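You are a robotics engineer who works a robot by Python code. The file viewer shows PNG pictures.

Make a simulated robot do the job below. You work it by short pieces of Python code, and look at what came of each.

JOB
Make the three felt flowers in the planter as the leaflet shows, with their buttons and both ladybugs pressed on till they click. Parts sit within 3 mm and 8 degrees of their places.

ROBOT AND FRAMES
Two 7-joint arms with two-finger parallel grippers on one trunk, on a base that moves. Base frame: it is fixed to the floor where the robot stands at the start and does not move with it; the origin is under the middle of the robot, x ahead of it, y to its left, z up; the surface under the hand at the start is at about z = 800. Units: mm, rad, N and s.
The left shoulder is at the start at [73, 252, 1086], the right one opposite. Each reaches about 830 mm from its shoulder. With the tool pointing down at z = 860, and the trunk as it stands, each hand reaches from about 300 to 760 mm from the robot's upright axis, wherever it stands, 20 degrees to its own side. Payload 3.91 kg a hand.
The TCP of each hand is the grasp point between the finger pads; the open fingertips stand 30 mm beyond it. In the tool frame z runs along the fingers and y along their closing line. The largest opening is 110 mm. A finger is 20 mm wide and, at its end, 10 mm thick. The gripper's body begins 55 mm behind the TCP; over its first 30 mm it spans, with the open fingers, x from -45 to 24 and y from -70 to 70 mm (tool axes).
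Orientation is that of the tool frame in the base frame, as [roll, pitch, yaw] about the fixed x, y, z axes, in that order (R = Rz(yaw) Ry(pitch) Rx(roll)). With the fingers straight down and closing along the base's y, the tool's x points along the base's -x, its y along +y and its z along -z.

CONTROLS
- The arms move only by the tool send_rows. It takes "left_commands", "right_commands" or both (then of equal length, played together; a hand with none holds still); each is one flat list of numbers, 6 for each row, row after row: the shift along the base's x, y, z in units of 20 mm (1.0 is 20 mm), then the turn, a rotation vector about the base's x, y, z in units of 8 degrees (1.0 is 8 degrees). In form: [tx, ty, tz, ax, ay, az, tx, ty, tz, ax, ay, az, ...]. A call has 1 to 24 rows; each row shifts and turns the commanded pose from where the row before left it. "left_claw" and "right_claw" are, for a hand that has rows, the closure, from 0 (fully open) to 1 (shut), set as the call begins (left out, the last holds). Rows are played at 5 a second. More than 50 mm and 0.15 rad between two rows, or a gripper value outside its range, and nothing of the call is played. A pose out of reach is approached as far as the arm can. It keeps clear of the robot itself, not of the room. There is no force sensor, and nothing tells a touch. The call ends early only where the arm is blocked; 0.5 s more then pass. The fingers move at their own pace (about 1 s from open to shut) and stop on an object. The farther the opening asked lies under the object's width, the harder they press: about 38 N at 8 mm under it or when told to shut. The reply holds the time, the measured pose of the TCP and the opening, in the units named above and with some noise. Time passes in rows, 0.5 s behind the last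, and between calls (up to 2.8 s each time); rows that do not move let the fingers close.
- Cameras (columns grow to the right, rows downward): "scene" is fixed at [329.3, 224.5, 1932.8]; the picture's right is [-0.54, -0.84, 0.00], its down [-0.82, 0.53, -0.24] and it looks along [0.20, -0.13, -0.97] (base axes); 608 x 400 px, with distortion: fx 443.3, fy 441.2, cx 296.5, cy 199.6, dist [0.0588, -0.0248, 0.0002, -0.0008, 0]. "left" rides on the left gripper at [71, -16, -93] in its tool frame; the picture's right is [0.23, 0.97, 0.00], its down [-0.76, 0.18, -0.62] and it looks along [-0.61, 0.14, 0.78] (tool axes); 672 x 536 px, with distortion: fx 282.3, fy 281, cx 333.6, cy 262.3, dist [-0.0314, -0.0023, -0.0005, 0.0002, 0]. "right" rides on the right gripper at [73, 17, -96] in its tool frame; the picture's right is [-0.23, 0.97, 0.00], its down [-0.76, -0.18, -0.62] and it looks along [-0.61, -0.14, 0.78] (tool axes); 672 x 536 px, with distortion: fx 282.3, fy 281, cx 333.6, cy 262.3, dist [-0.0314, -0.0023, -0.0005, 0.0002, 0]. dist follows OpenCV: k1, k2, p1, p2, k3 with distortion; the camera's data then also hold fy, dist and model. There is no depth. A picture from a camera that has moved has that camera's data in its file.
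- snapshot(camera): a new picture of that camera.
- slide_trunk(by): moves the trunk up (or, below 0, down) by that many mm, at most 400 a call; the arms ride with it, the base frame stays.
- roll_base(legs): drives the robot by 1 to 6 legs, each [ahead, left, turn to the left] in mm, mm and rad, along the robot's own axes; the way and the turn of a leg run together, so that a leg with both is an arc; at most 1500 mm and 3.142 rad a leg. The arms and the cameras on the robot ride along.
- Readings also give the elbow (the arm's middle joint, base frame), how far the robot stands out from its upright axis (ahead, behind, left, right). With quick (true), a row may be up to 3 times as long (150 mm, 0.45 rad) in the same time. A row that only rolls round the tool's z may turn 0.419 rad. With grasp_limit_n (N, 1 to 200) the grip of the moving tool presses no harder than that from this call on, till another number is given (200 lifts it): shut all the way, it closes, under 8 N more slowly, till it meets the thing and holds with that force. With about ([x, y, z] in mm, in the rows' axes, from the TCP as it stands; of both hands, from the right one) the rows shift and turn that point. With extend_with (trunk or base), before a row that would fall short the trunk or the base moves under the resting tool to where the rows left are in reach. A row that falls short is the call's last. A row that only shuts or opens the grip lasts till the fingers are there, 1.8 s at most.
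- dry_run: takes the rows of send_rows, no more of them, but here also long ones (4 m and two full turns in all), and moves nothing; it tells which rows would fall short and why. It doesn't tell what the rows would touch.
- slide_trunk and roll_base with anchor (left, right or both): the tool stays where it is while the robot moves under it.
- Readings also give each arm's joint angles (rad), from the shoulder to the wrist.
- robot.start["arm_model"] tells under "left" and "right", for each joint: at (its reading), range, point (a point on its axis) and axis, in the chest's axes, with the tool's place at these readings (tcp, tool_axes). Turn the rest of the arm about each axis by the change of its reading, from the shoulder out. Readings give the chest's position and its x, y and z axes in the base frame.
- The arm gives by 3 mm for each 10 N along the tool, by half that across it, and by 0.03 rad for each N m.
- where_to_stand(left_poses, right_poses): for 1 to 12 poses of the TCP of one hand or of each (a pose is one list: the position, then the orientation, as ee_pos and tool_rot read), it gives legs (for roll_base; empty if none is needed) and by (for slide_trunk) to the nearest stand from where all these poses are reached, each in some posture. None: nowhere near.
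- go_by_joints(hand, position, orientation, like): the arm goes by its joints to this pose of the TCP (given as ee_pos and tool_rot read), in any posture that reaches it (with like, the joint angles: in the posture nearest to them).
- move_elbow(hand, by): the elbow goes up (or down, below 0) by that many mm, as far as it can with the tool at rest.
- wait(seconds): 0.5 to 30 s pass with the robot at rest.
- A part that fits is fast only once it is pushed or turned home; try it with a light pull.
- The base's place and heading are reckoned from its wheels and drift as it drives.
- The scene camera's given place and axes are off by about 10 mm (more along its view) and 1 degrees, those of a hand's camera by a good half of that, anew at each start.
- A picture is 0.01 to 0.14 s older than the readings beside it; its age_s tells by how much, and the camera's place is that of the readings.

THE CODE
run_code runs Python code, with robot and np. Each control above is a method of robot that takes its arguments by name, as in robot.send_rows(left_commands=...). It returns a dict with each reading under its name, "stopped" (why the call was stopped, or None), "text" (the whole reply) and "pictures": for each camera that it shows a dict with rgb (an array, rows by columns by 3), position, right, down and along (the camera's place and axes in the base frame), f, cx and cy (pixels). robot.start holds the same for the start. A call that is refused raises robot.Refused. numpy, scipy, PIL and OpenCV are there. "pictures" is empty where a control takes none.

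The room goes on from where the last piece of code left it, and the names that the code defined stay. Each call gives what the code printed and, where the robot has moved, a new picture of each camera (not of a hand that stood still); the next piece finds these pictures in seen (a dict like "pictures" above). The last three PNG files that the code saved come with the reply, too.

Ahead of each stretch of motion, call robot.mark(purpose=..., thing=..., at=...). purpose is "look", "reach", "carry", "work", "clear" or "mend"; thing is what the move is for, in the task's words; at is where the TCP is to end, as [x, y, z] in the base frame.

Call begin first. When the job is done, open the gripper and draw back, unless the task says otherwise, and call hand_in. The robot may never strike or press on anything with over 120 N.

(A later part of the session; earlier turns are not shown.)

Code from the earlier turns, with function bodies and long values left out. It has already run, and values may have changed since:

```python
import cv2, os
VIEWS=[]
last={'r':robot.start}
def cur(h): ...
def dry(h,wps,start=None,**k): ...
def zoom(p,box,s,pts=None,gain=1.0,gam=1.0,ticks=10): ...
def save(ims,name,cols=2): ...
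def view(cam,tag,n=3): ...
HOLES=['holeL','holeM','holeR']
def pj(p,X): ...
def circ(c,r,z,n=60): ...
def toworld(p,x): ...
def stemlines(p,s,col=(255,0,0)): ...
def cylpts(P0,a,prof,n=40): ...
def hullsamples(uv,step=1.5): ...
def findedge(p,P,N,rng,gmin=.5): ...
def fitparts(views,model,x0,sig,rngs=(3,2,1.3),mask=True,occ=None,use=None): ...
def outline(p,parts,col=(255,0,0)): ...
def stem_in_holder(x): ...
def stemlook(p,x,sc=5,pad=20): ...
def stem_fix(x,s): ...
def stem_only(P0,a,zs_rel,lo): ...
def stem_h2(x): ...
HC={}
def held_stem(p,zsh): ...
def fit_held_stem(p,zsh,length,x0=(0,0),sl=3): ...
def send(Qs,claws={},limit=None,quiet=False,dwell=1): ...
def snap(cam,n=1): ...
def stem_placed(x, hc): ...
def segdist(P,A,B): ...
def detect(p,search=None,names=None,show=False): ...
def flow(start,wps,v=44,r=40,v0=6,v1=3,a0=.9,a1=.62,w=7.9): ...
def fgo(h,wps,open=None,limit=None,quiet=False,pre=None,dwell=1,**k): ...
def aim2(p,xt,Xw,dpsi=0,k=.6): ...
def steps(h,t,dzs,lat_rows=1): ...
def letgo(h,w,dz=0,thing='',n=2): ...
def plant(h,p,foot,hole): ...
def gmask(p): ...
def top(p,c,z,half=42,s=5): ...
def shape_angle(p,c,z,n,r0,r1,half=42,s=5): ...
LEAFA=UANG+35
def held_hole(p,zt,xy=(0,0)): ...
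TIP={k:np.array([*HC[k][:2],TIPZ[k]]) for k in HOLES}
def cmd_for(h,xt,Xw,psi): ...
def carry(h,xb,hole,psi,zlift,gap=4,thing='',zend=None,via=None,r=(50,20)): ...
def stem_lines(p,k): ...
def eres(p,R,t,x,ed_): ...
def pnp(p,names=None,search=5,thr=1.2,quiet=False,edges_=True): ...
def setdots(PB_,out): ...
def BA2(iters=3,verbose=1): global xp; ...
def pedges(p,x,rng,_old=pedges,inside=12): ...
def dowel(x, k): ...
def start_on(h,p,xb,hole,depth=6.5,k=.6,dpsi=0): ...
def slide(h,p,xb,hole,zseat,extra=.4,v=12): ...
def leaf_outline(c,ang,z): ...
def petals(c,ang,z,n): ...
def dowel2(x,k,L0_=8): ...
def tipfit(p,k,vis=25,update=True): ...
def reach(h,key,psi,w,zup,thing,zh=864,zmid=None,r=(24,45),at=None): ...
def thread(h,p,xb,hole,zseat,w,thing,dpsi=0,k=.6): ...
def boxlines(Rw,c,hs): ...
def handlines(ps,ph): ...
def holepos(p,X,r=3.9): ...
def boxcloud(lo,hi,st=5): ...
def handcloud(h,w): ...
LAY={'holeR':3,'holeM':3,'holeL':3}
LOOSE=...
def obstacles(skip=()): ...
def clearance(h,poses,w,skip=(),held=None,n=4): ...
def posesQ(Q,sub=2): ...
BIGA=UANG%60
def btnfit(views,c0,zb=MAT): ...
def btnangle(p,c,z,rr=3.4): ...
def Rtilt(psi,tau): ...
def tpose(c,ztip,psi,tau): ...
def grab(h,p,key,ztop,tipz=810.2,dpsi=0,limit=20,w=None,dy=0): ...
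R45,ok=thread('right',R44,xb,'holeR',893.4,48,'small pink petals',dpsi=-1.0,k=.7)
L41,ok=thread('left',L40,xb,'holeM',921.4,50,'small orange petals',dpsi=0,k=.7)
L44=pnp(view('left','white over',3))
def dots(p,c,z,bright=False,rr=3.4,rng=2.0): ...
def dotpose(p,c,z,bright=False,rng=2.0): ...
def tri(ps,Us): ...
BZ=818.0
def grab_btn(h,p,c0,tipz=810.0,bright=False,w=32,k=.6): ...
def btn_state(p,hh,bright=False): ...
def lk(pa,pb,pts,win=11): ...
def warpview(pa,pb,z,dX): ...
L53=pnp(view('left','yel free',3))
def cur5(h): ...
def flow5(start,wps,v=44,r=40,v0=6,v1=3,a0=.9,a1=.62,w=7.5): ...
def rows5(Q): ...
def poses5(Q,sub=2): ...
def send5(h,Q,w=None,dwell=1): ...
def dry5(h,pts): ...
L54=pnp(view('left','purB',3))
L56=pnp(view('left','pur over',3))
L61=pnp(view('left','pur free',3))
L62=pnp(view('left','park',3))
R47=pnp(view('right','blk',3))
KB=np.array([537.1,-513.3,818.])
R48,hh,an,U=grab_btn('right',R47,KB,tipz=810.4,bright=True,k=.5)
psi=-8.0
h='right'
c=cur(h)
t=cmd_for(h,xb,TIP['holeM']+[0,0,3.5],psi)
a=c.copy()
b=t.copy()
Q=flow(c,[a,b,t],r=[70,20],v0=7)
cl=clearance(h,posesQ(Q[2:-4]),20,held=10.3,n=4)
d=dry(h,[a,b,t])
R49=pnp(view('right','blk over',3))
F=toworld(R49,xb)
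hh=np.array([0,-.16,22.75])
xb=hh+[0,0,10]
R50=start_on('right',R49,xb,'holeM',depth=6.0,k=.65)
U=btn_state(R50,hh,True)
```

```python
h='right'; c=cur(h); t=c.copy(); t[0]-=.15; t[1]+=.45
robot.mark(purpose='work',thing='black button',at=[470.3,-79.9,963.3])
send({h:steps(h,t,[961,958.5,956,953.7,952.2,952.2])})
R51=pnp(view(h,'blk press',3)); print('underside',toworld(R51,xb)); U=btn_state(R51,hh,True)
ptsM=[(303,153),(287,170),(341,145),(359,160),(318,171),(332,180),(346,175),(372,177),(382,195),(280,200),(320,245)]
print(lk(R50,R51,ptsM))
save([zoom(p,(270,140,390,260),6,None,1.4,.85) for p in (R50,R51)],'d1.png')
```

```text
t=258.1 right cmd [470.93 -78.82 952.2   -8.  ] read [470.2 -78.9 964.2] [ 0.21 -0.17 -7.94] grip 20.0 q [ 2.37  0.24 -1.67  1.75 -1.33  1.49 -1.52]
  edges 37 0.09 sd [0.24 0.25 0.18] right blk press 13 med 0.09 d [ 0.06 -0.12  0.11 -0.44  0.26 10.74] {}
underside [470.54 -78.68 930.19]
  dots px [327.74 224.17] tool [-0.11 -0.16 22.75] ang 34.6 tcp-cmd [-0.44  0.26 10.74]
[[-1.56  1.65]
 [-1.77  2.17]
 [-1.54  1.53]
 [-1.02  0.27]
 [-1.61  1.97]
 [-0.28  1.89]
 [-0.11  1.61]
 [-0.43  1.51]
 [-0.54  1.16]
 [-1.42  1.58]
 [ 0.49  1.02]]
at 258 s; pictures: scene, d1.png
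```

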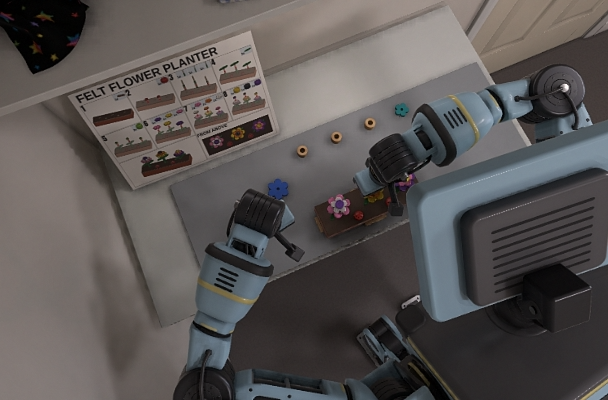

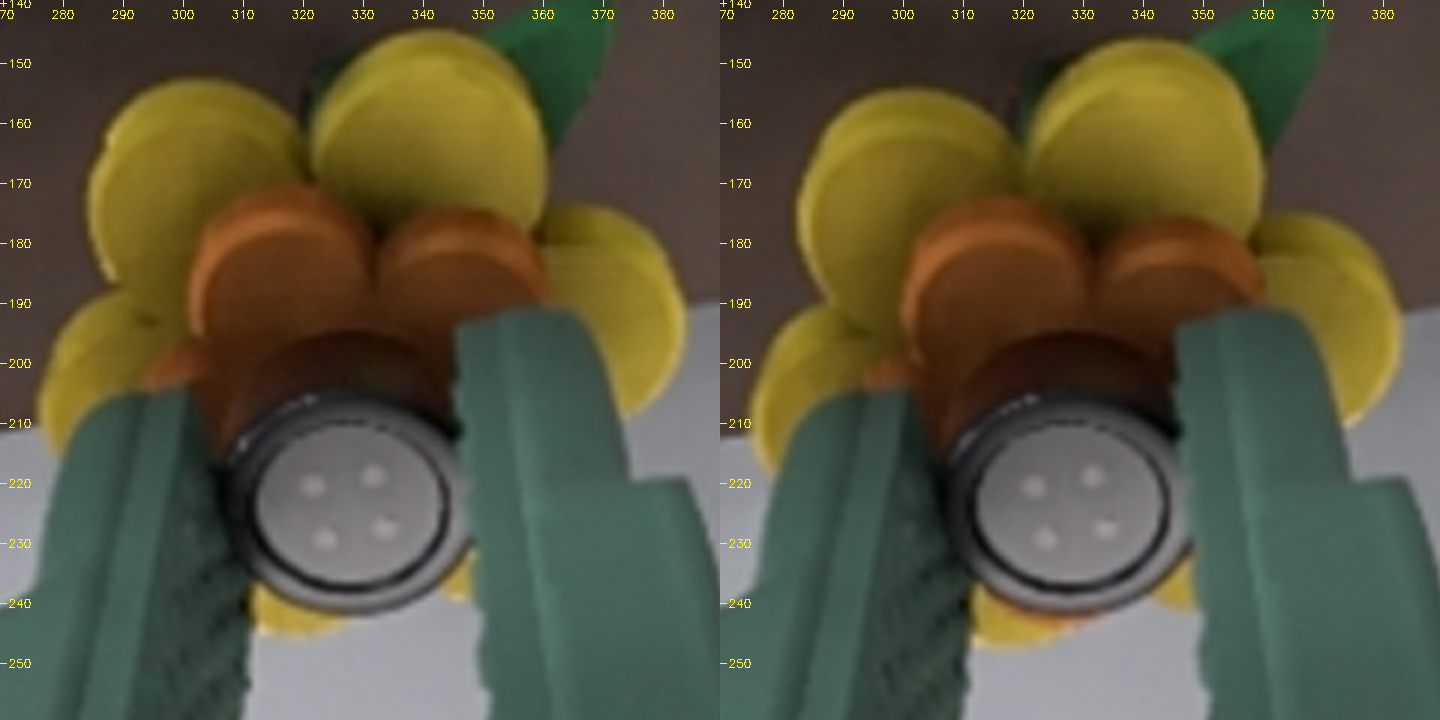

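```python
h='right'; c=cur(h); t=c.copy(); t[1]-=.3
robot.mark(purpose='work',thing='black button',at=[470.3,-79.9,966.8])
send({h:steps(h,t,[957,961.5,964.3,966.0])})
R52=pnp(view(h,'blk pull',3)); print('underside',toworld(R52,xb)); U=btn_state(R52,hh,True)
print(lk(R51,R52,ptsM))
save([zoom(p,(270,140,390,260),6,None,1.4,.85) for p in (R51,R52)],'e1.png')
```

```text
t=259.2 right cmd [470.93 -79.12 966.    -8.  ] read [470.7 -79.8 967.4] [ 0.09  0.11 -7.88] grip 20.0 q [ 2.37  0.24 -1.66  1.74 -1.32  1.5  -1.52]
  edges 41 0.11 sd [0.2  0.21 0.18] right blk pull 13 med 0.09 d [ 0.16  0.06  0.11 -0.36 -0.3   0.81] {}
underside [470.51 -79.49 934.06]
  dots px [327.75 224.18] tool [-0.11 -0.16 22.75] ang 35.0 tcp-cmd [-0.36 -0.3   0.81]
[[-0.13 -0.27]
 [ 0.14  0.53]
 [ 0.41  0.05]
 [ 0.38  0.2 ]
 [ 0.45  0.3 ]
 [-0.24 -0.24]
 [-0.32  0.1 ]
 [ 0.44  0.23]
 [-0.17 -1.56]
 [-0.01  0.16]
 [-0.15 -0.05]]
at 259 s; pictures: scene, right, e1.png
```

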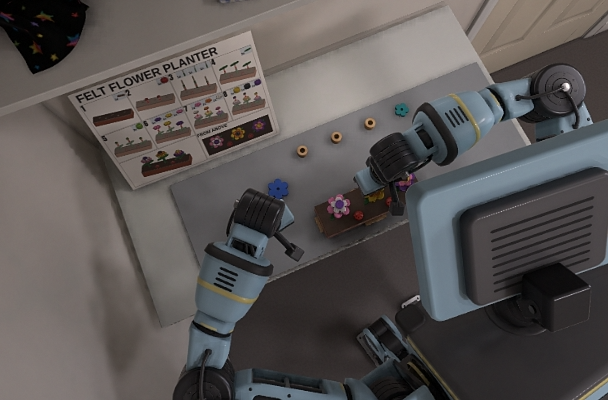

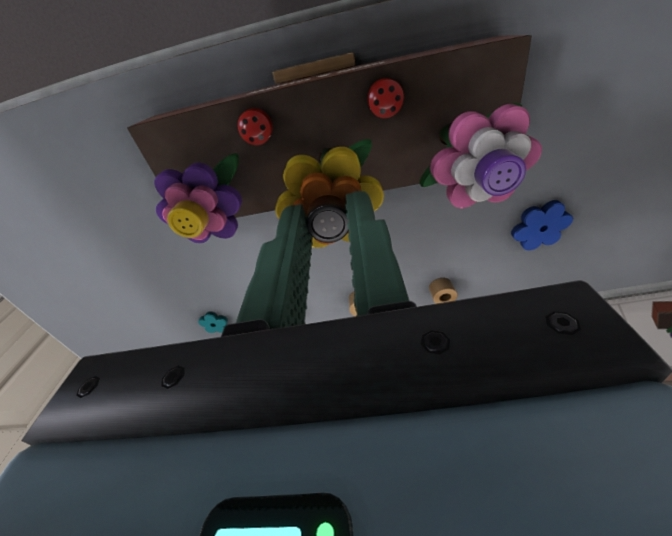

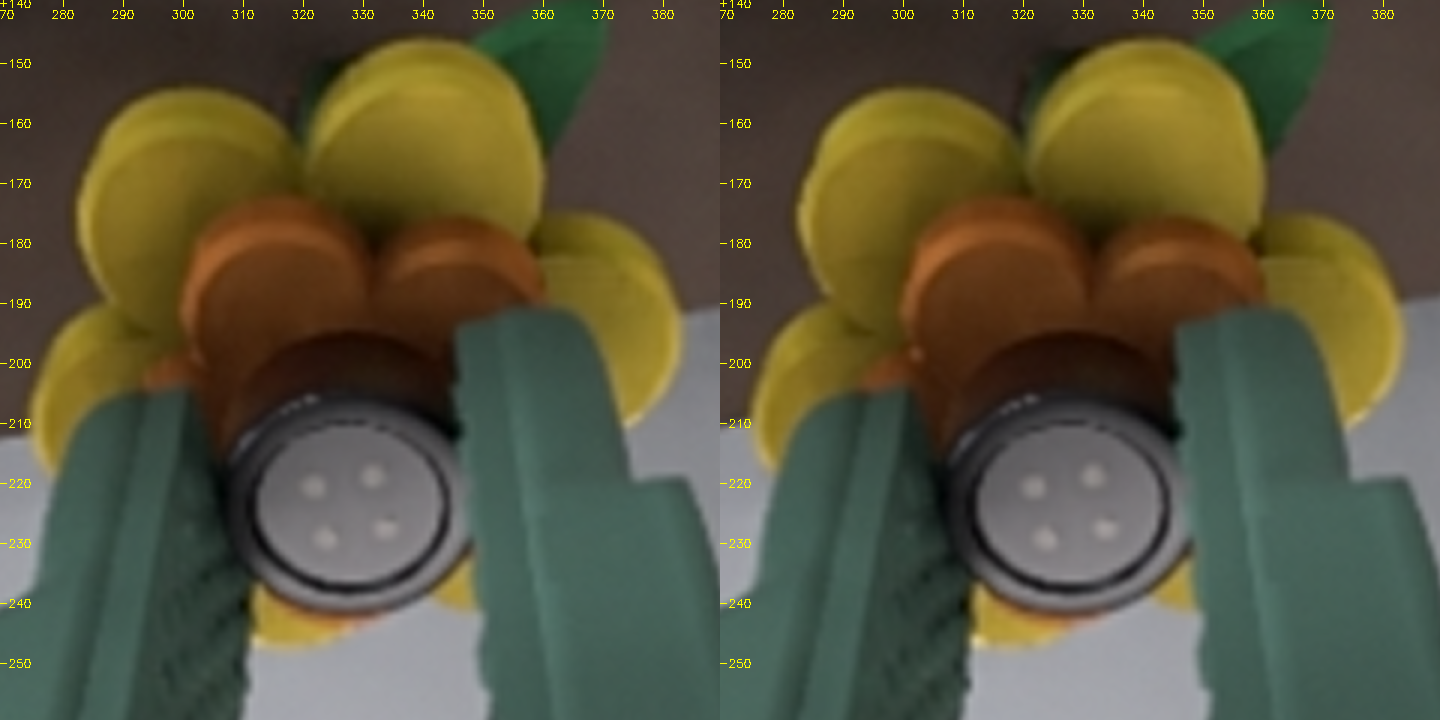

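```python
h='right'; c=cur(h); t=c.copy(); t[1]-=.1; t[0]-=.1
robot.mark(purpose='work',thing='black button',at=[470.3,-79.9,963.2])
send({h:steps(h,t,[964.2,962.7,961.6])})
R53=pnp(view(h,'blk down',2)); F=toworld(R53,xb); print('underside',F)
assert F[2]<931.5
letgo(h,60,0,'black button')
R54=pnp(view(h,'blk free',4))
LAY['holeM']=6
for z in (940,940.5,941): print(z,dotpose(R54,HC['holeM'][:2],z,True)[:3])
pts=[]
for k in HOLES:
    z=TIP[k][2]; pts+=[(pj(R54,petals(HC[k],-27.6,z-8.3,5)),(255,0,0),1),(pj(R54,petals(HC[k],BIGA,z-16.3,6)),(0,255,255),1)]
save([zoom(R54,(120,20,570,280),3,None,1.4,.85,ticks=50),zoom(R54,(120,20,570,280),3,pts,1.4,.85,ticks=50)],'f1.png',1)
```

```text
t=260.1 right cmd [470.83 -79.22 961.6   -8.  ] read [470.3 -79.8 963. ] [ 0.09  0.11 -7.88] grip 20.0 q [ 2.37  0.24 -1.67  1.75 -1.33  1.5  -1.52]
  edges 42 0.09 sd [0.2  0.2  0.17] right blk down 13 med 0.09 d [ 0.12  0.05  0.12 -0.52 -0.83  2.41] {}
underside [470.26 -80.14 931.26]
  edges 30 0.11 sd [0.21 0.22 0.18] right blk free 13 med 0.08 d [ 0.16  0.04  0.11 -0.47 -0.94  2.47] {}
940 (array([470.77, -80.21, 940.  ]), np.float64(35.24288229302498), np.float64(3.471423237998052))
940.5 (array([470.5, -80.1, 940.5]), np.float64(35.24357623110315), np.float64(3.4571021829145145))
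941 (array([470.23, -79.99, 941.  ]), np.float64(35.24092521489599), np.float64(3.4424080519672895))
at 261 s; pictures: scene, right, f1.png
```

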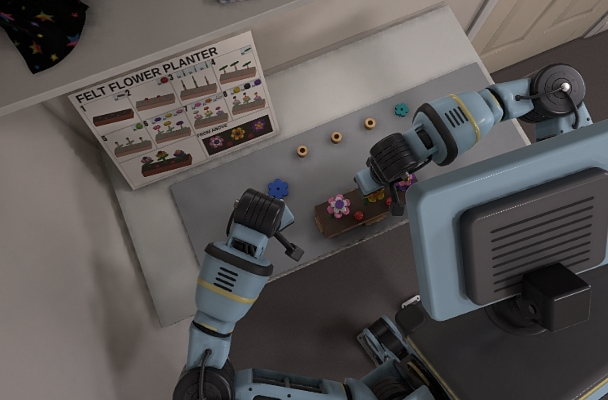

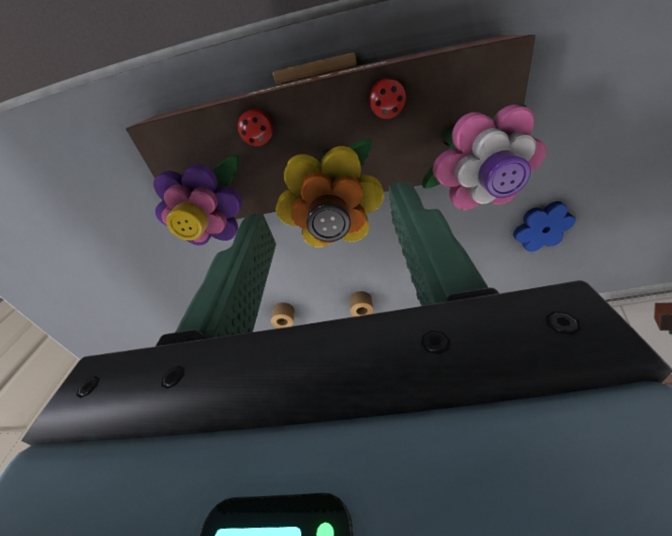

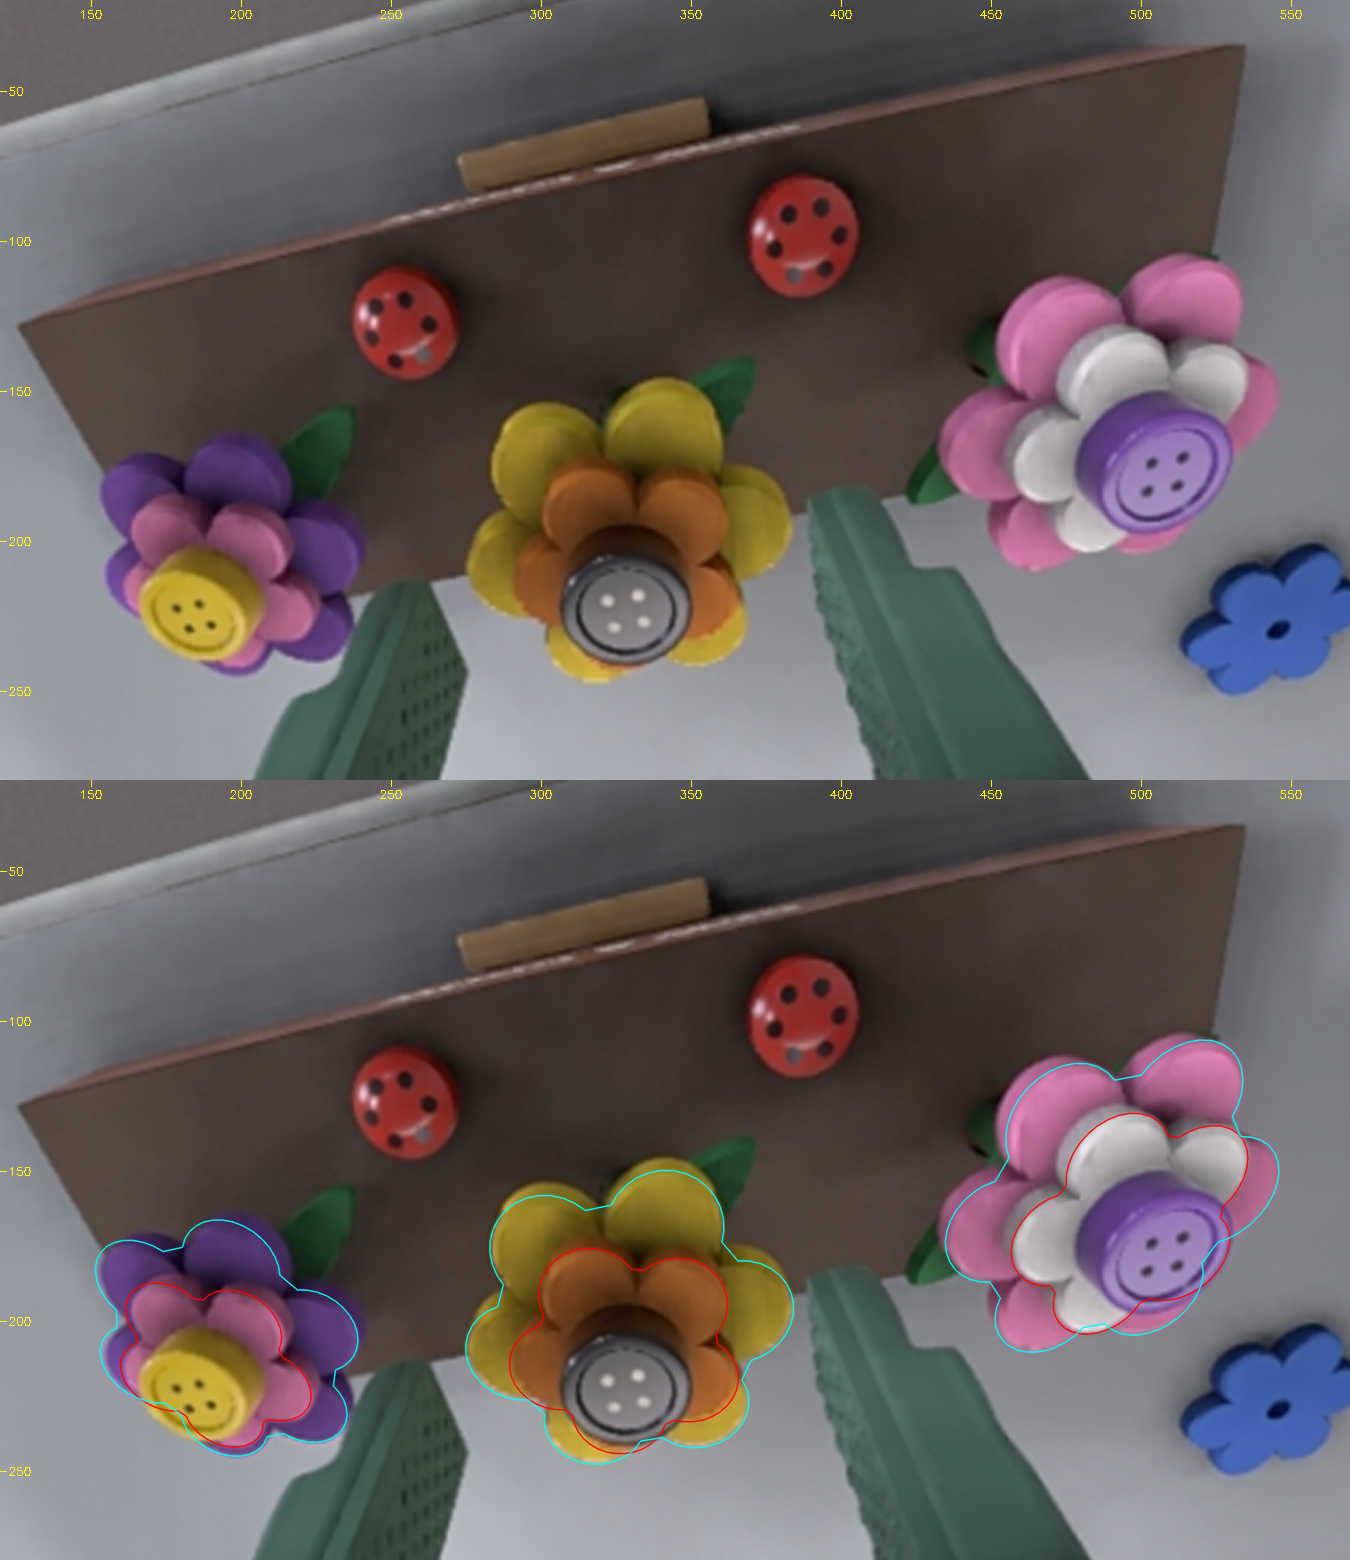

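```python
for k,ps,z,br in (('holeR',[L54,R54,R49],912.6,False),('holeL',[L62,R54,R49],926.6,False)):
    Us=[dots(p,HC[k][:2],z,br) for p in ps]; X,f=tri(ps,Us); print(k,X,'over tip',X[2]-TIP[k][2],'off axis',X[:2]-HC[k][:2],f.round(2),'angle',dotpose(R54,X,X[2],br)[1])
ims=[]
for k in ('holeL','holeM','holeR'):
    z=TIP[k][2]
    for name,zz,n,ang in (('leaf',z-40.2,2,LEAFA),('big',z-16.3,6,BIGA),('small',z-8.3,5,-27.6)):
        im=np.clip(top(R54,HC[k],zz,42,5).astype(float)*1.6,0,255).astype(np.uint8).copy()
        for j in range(n):
            for da,col in ((0,(255,255,255)),(-8,(255,0,0)),(8,(255,0,0))):
                a=np.radians(ang+360/n*j+da+(0 if n==2 else 180/n)); r0,r1={2:(28,41),6:(16,30),5:(9,21)}[n]
                cv2.line(im,(int((42-r0*np.sin(a))*5),int((42-r0*np.cos(a))*5)),(int((42-r1*np.sin(a))*5),int((42-r1*np.cos(a))*5)),col,1,cv2.LINE_AA)
        ims.append(im)
save(ims,'g1.png',3)
```

```text
holeR [ 455.97 -166.29  912.54] over tip 2.9428746219847426 off axis [0.61 0.32] [-0.05 -0.08  0.1   0.09  0.13  0.05] angle 34.769315628546586
holeL [485.29   7.29 926.75] over tip 3.1532752563406348 off axis [0.17 0.22] [-0.09  0.24 -0.08 -0.03  0.05 -0.18] angle 35.90184881220093
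at 261 s; pictures: g1.png
```

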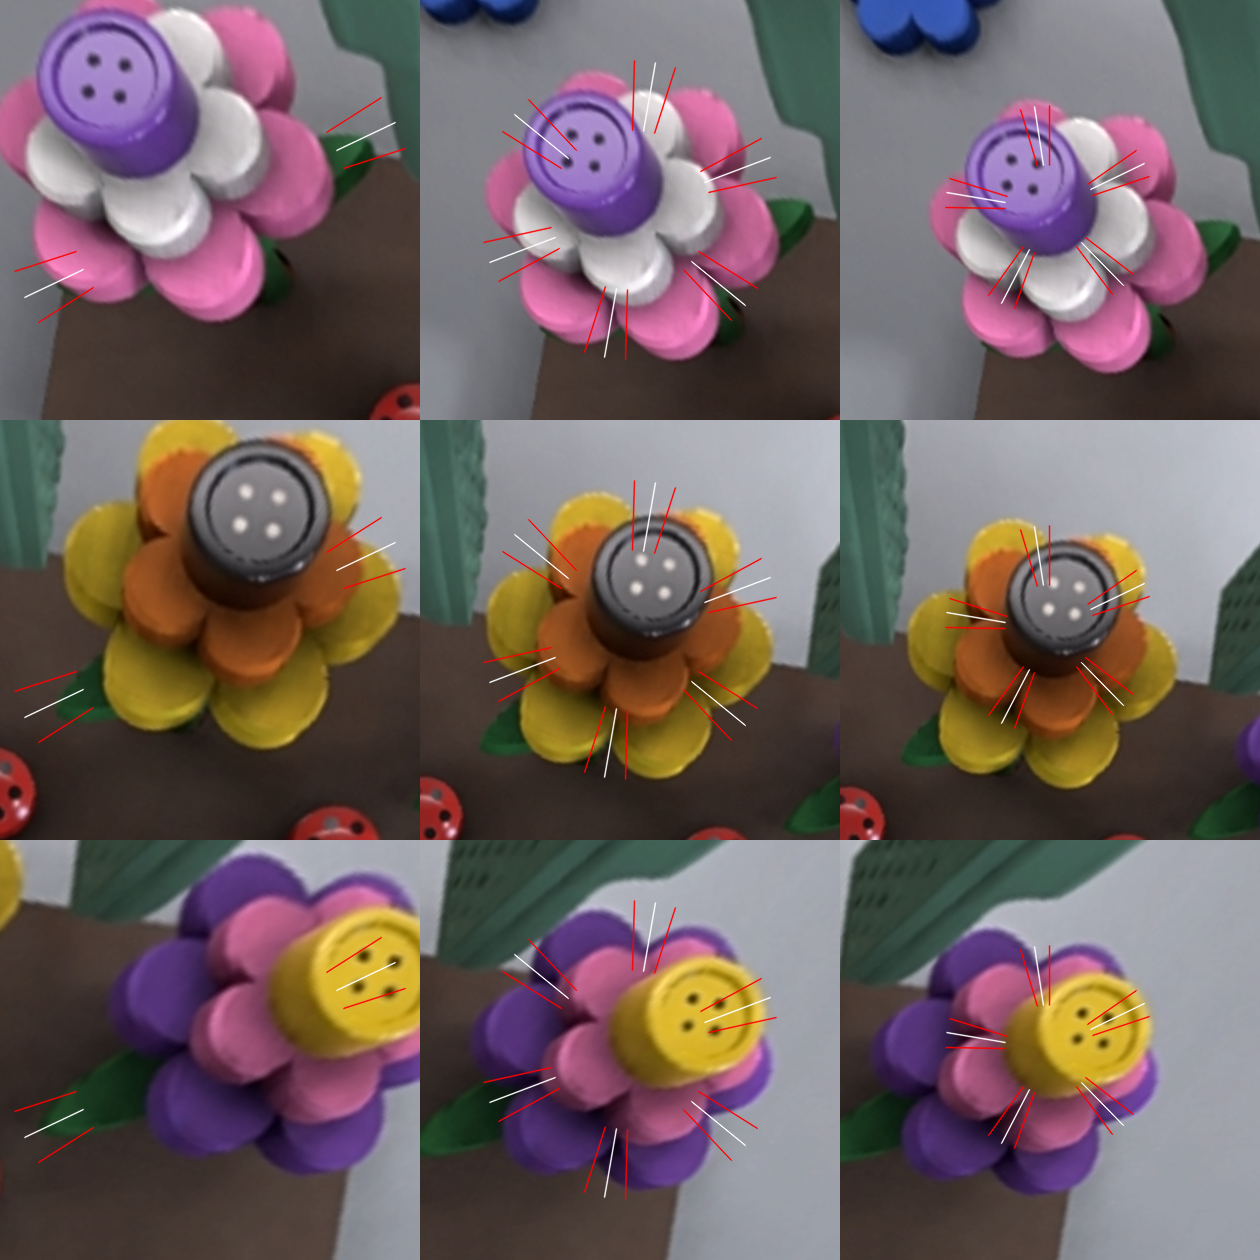

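```python
def guide(p,k,name,c=None,half=42,s=6,gain=1.6):
    z=TIP[k][2]; zz,n,ang={'leaf':(z-40.2,2,LEAFA),'big':(z-16.3,6,BIGA),'small':(z-8.3,5,-27.6)}[name]; c=TIP[k] if c is None else c
    im=np.clip(top(p,c,zz,half,s).astype(float)*gain,0,255).astype(np.uint8).copy()
    for j in range(n):
        for da,col in ((0,(255,255,255)),(-8,(255,0,0)),(8,(255,0,0))):
            a=np.radians(ang+360/n*j+da+(0 if n==2 else 180/n)); r0,r1={2:(28,41),6:(18,30),5:(11,21)}[n]
            cv2.line(im,(int((half-r0*np.sin(a))*s),int((half-r0*np.cos(a))*s)),(int((half-r1*np.sin(a))*s),int((half-r1*np.cos(a))*s)),col,1,cv2.LINE_AA)
    return im
save([guide(p,'holeR','big',half=36) for p in (R45,L41,L44,L53,L54,L56)],'h1.png',3)
```

```text
at 261 s; pictures: h1.png
```

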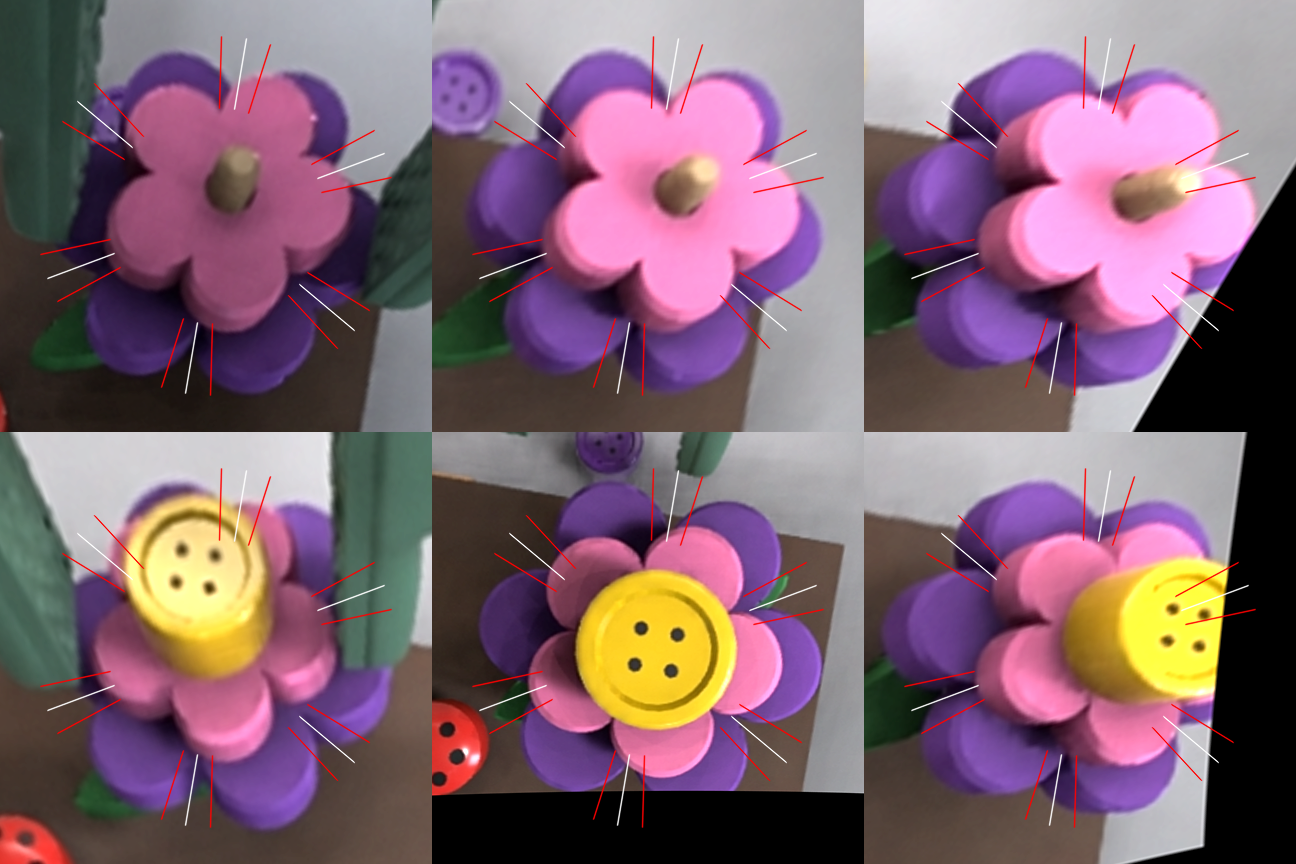

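```python
from scipy.optimize import minimize
def render(p,k,x,box,s=4,btn=True):
    x0,y0,x1,y1=box; lab=np.zeros(((y1-y0)*s,(x1-x0)*s),np.uint8); z=TIP[k][2]; a=np.linspace(0,2*np.pi,40,endpoint=False)
    def cyl(c,r,z0,z1,v):
        P=np.vstack([np.c_[c[0]+rr*np.cos(a),c[1]+rr*np.sin(a),0*a+zz] for rr,zz in ((r-.8,z0),(r,z0+.8),(r,z1-.8),(r-.8,z1))]); uv=(pj(p,P)-[x0,y0]+.5)*s-.5
        cv2.fillConvexPoly(lab,cv2.convexHull(np.round(uv*16).astype(np.int32)),v,8,4)
    for v,n,Rc,rp,zt,ang in ((1,6,19.6,9.6,z-16.3,x[2]),(2,5,11.9,8.2,z-8.3,x[3])):
        cyl(x,Rc,zt-8,zt,v) if n==6 else cyl(x,9,zt-8,zt,v)
        for j in range(n): b=np.radians(ang+360/n*j); cyl((x[0]+Rc*np.cos(b),x[1]+Rc*np.sin(b)),rp,zt-8,zt,v)
    if btn: cyl(x,10.2,z-7,z+3.8,3)
    return lab
def fitflower(p,k,btn=True):
    x=np.r_[TIP[k][:2],BIGA,-27.6]; uv=pj(p,np.vstack([circ(x,33,TIP[k][2]-25),circ(x,33,TIP[k][2]-16)])); box=(max(0,int(uv[:,0].min())),max(0,int(uv[:,1].min())),int(uv[:,0].max()),int(uv[:,1].max()))
    im=zoom(p,box,4,None,1,1,ticks=0).astype(float)+4; ch=np.log(im); F=np.dstack([ch[...,0]-ch[...,1],ch[...,2]-ch[...,1],.15*ch.mean(2)]).reshape(-1,3)
    lab=render(p,k,x,box,btn=btn); from scipy.cluster.vq import kmeans2
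    D=[]
    for v in range(4):
        m=cv2.erode((lab==v).astype(np.uint8),np.ones((15,15),np.uint8)).ravel()>0
        if m.sum()<30: D.append(np.full(len(F),9.)); continue
        C,_=kmeans2(F[m][::7],6 if v==0 else 3,minit='++',seed=1); D.append(np.linalg.norm(F[:,None]-C[None],axis=2).min(1))
    cl=np.argmin(D,0).reshape(lab.shape)
    def cost(y):
        l=render(p,k,y,box,btn=btn); return ((l!=cl)&(l<3)&(cl<3)).sum()
    r=minimize(cost,x,method='Nelder-Mead',options=dict(initial_simplex=np.vstack([x,x+np.diag([.7,.7,-3,-3])]),xatol=.03,fatol=1)); y=r.x
    vis=zoom(p,box,4,None,1.5,.85,ticks=0); l=render(p,k,y,box,btn=btn); e=cv2.morphologyEx(l,cv2.MORPH_GRADIENT,np.ones((2,2),np.uint8))>0; vis[e]=(0,255,255)
    print(p['tag'],k,'off axis',(y[:2]-HC[k][:2]).round(2),'big err',round(y[2]-BIGA,1),'small err',round(y[3]+27.6,1)); return vis
ims=[fitflower(R54,k) for k in ('holeR','holeM','holeL')]+[fitflower(L54,'holeR'),fitflower(L61,'holeM',False),fitflower(L61,'holeL')]
save(ims,'i1.png',3)
```

```text
blk free holeR off axis [ 0.82 -0.42] big err -0.1 small err -1.3
blk free holeM off axis [-0.16  0.07] big err 0.2 small err -0.4
blk free holeL off axis [0.35 0.76] big err -0.0 small err 0.1
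purB holeR off axis [ 0.77 -0.12] big err -0.0 small err -1.6
pur free holeM off axis [ 0.1  -0.11] big err 0.1 small err 1.1
pur free holeL off axis [0.08 0.31] big err -0.6 small err 0.3
at 261 s; pictures: none, as the robot has not moved
```

```python
h='right'; c=cur(h)
W=[[c[0],c[1],1018,c[3]],[480,-330,1020,-8]]
Q=flow(c,W,r=[26],v0=8); cl=clearance(h,posesQ(Q[1:]),60,n=4); print(len(Q),cl); d=dry(h,W); print(d); assert 'every row' in d and cl[0][1]>10
robot.mark(purpose='clear',thing='black button',at=[480.,-330.,1020.])
fgo(h,W,r=[26],v0=8)
S2=view('scene','end',4); S0=[p for p in VIEWS if p['cam']=='scene' and p['tag']=='base'][0]
save([zoom(S0,(120,20,520,300),3,None,1.3,.85,ticks=0),zoom(S2,(120,20,520,300),3,None,1.3,.85,ticks=0)],'j1.png',1)
```

```text
12 [(('finger', 'holeM small'), 16.8), (('finger', 'holeM button'), 19.6), (('finger', 'holeM big'), 22.2), (('finger', 'holeM dowel'), 26.6)]
every row is in reach
t=263.6 right cmd [ 480. -330. 1020.   -8.] read [ 479.5 -330.1 1021.2] [ 0.21 -0.06 -7.65] grip 60.0 q [ 2.46  0.93 -1.62  1.97 -1.28  1.7  -1.95]
at 264 s; pictures: scene, right, j1.png
```

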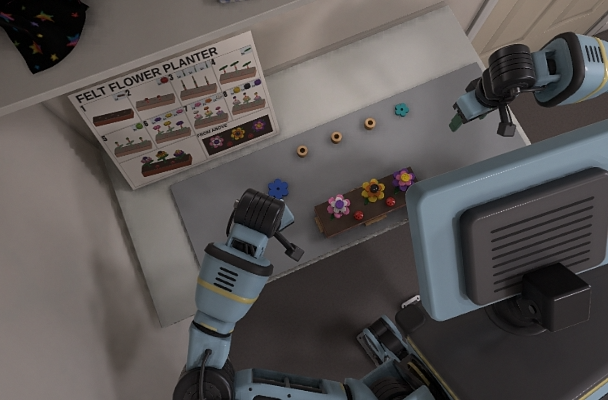

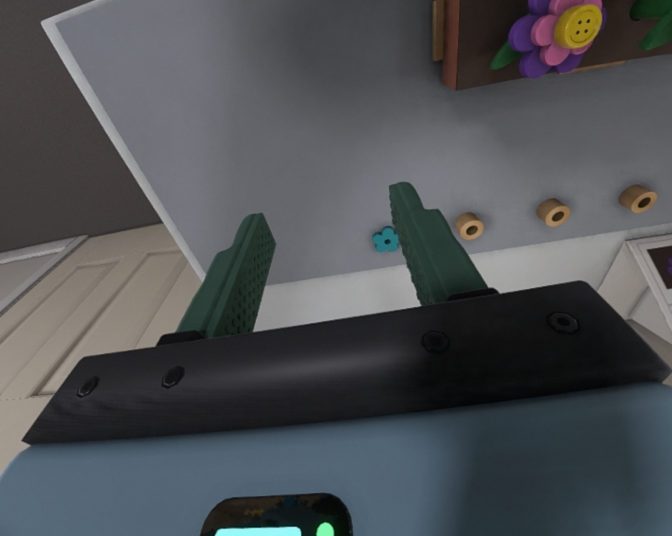

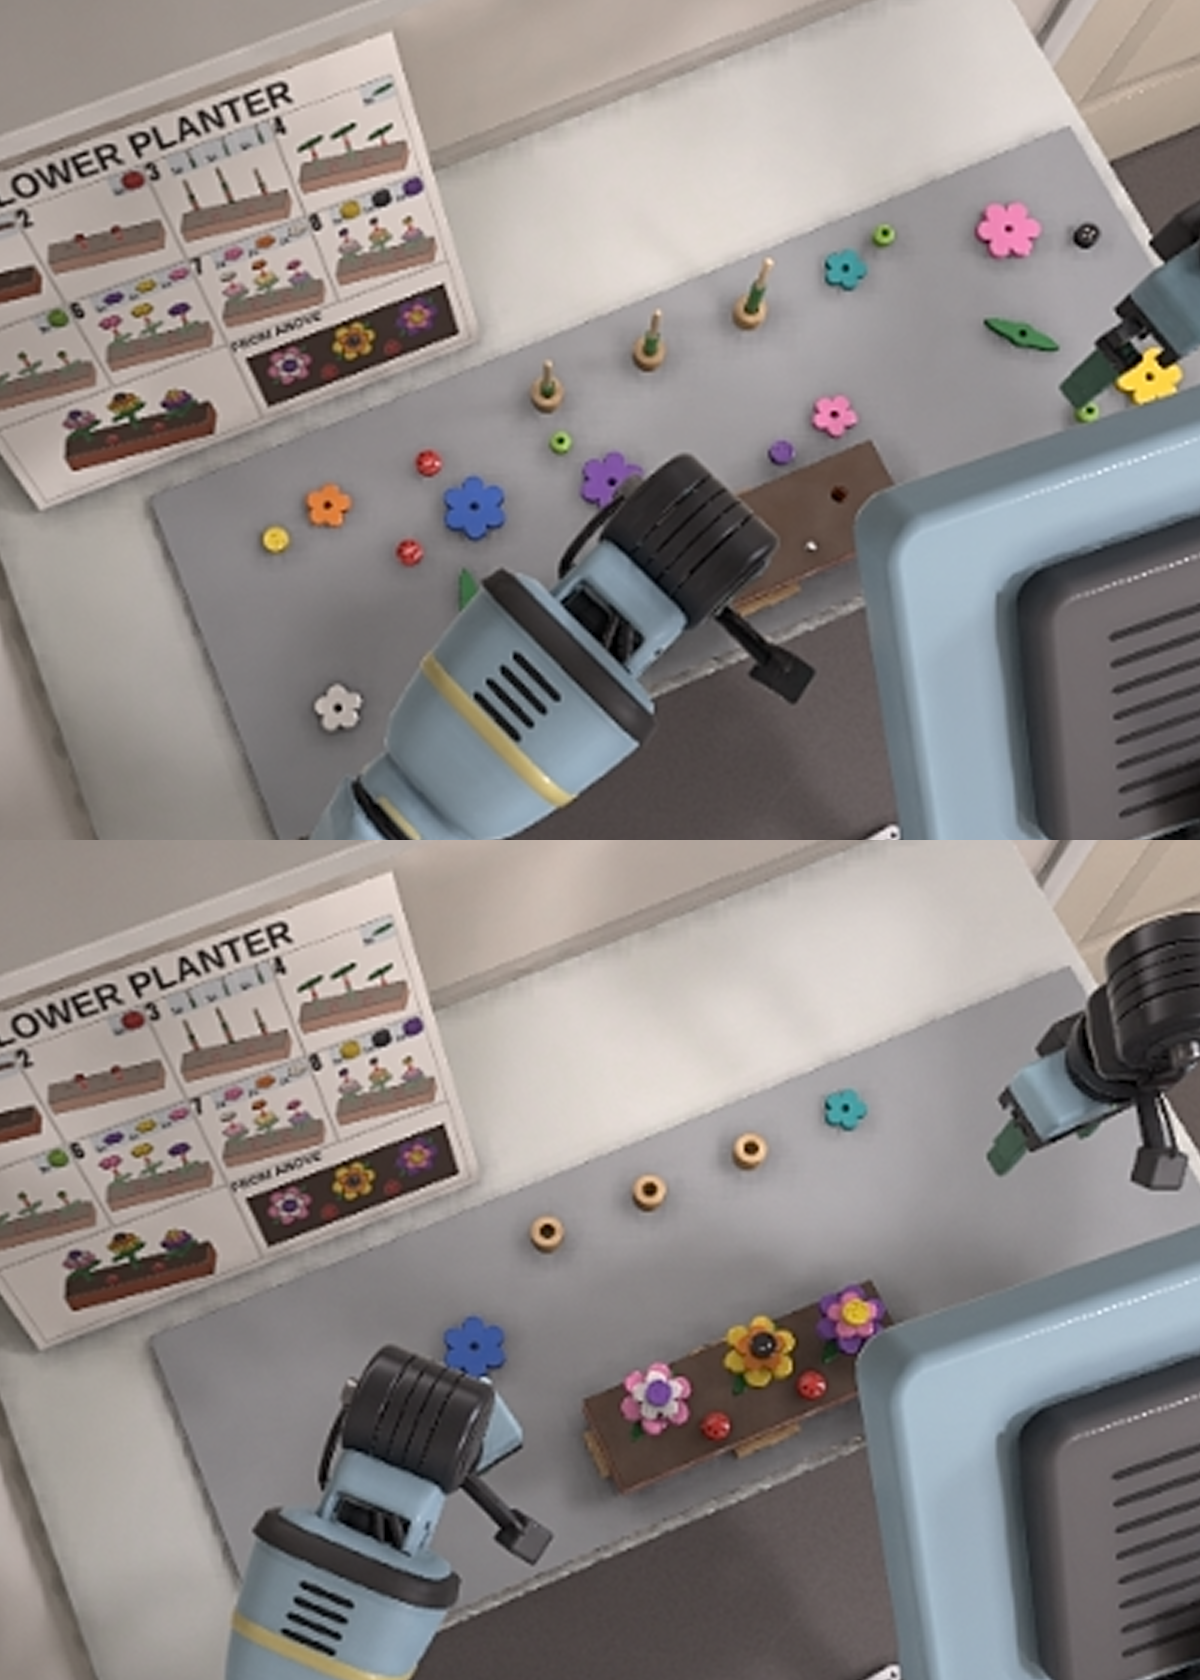

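Request:
hand_in()

```text
Handed in.
```

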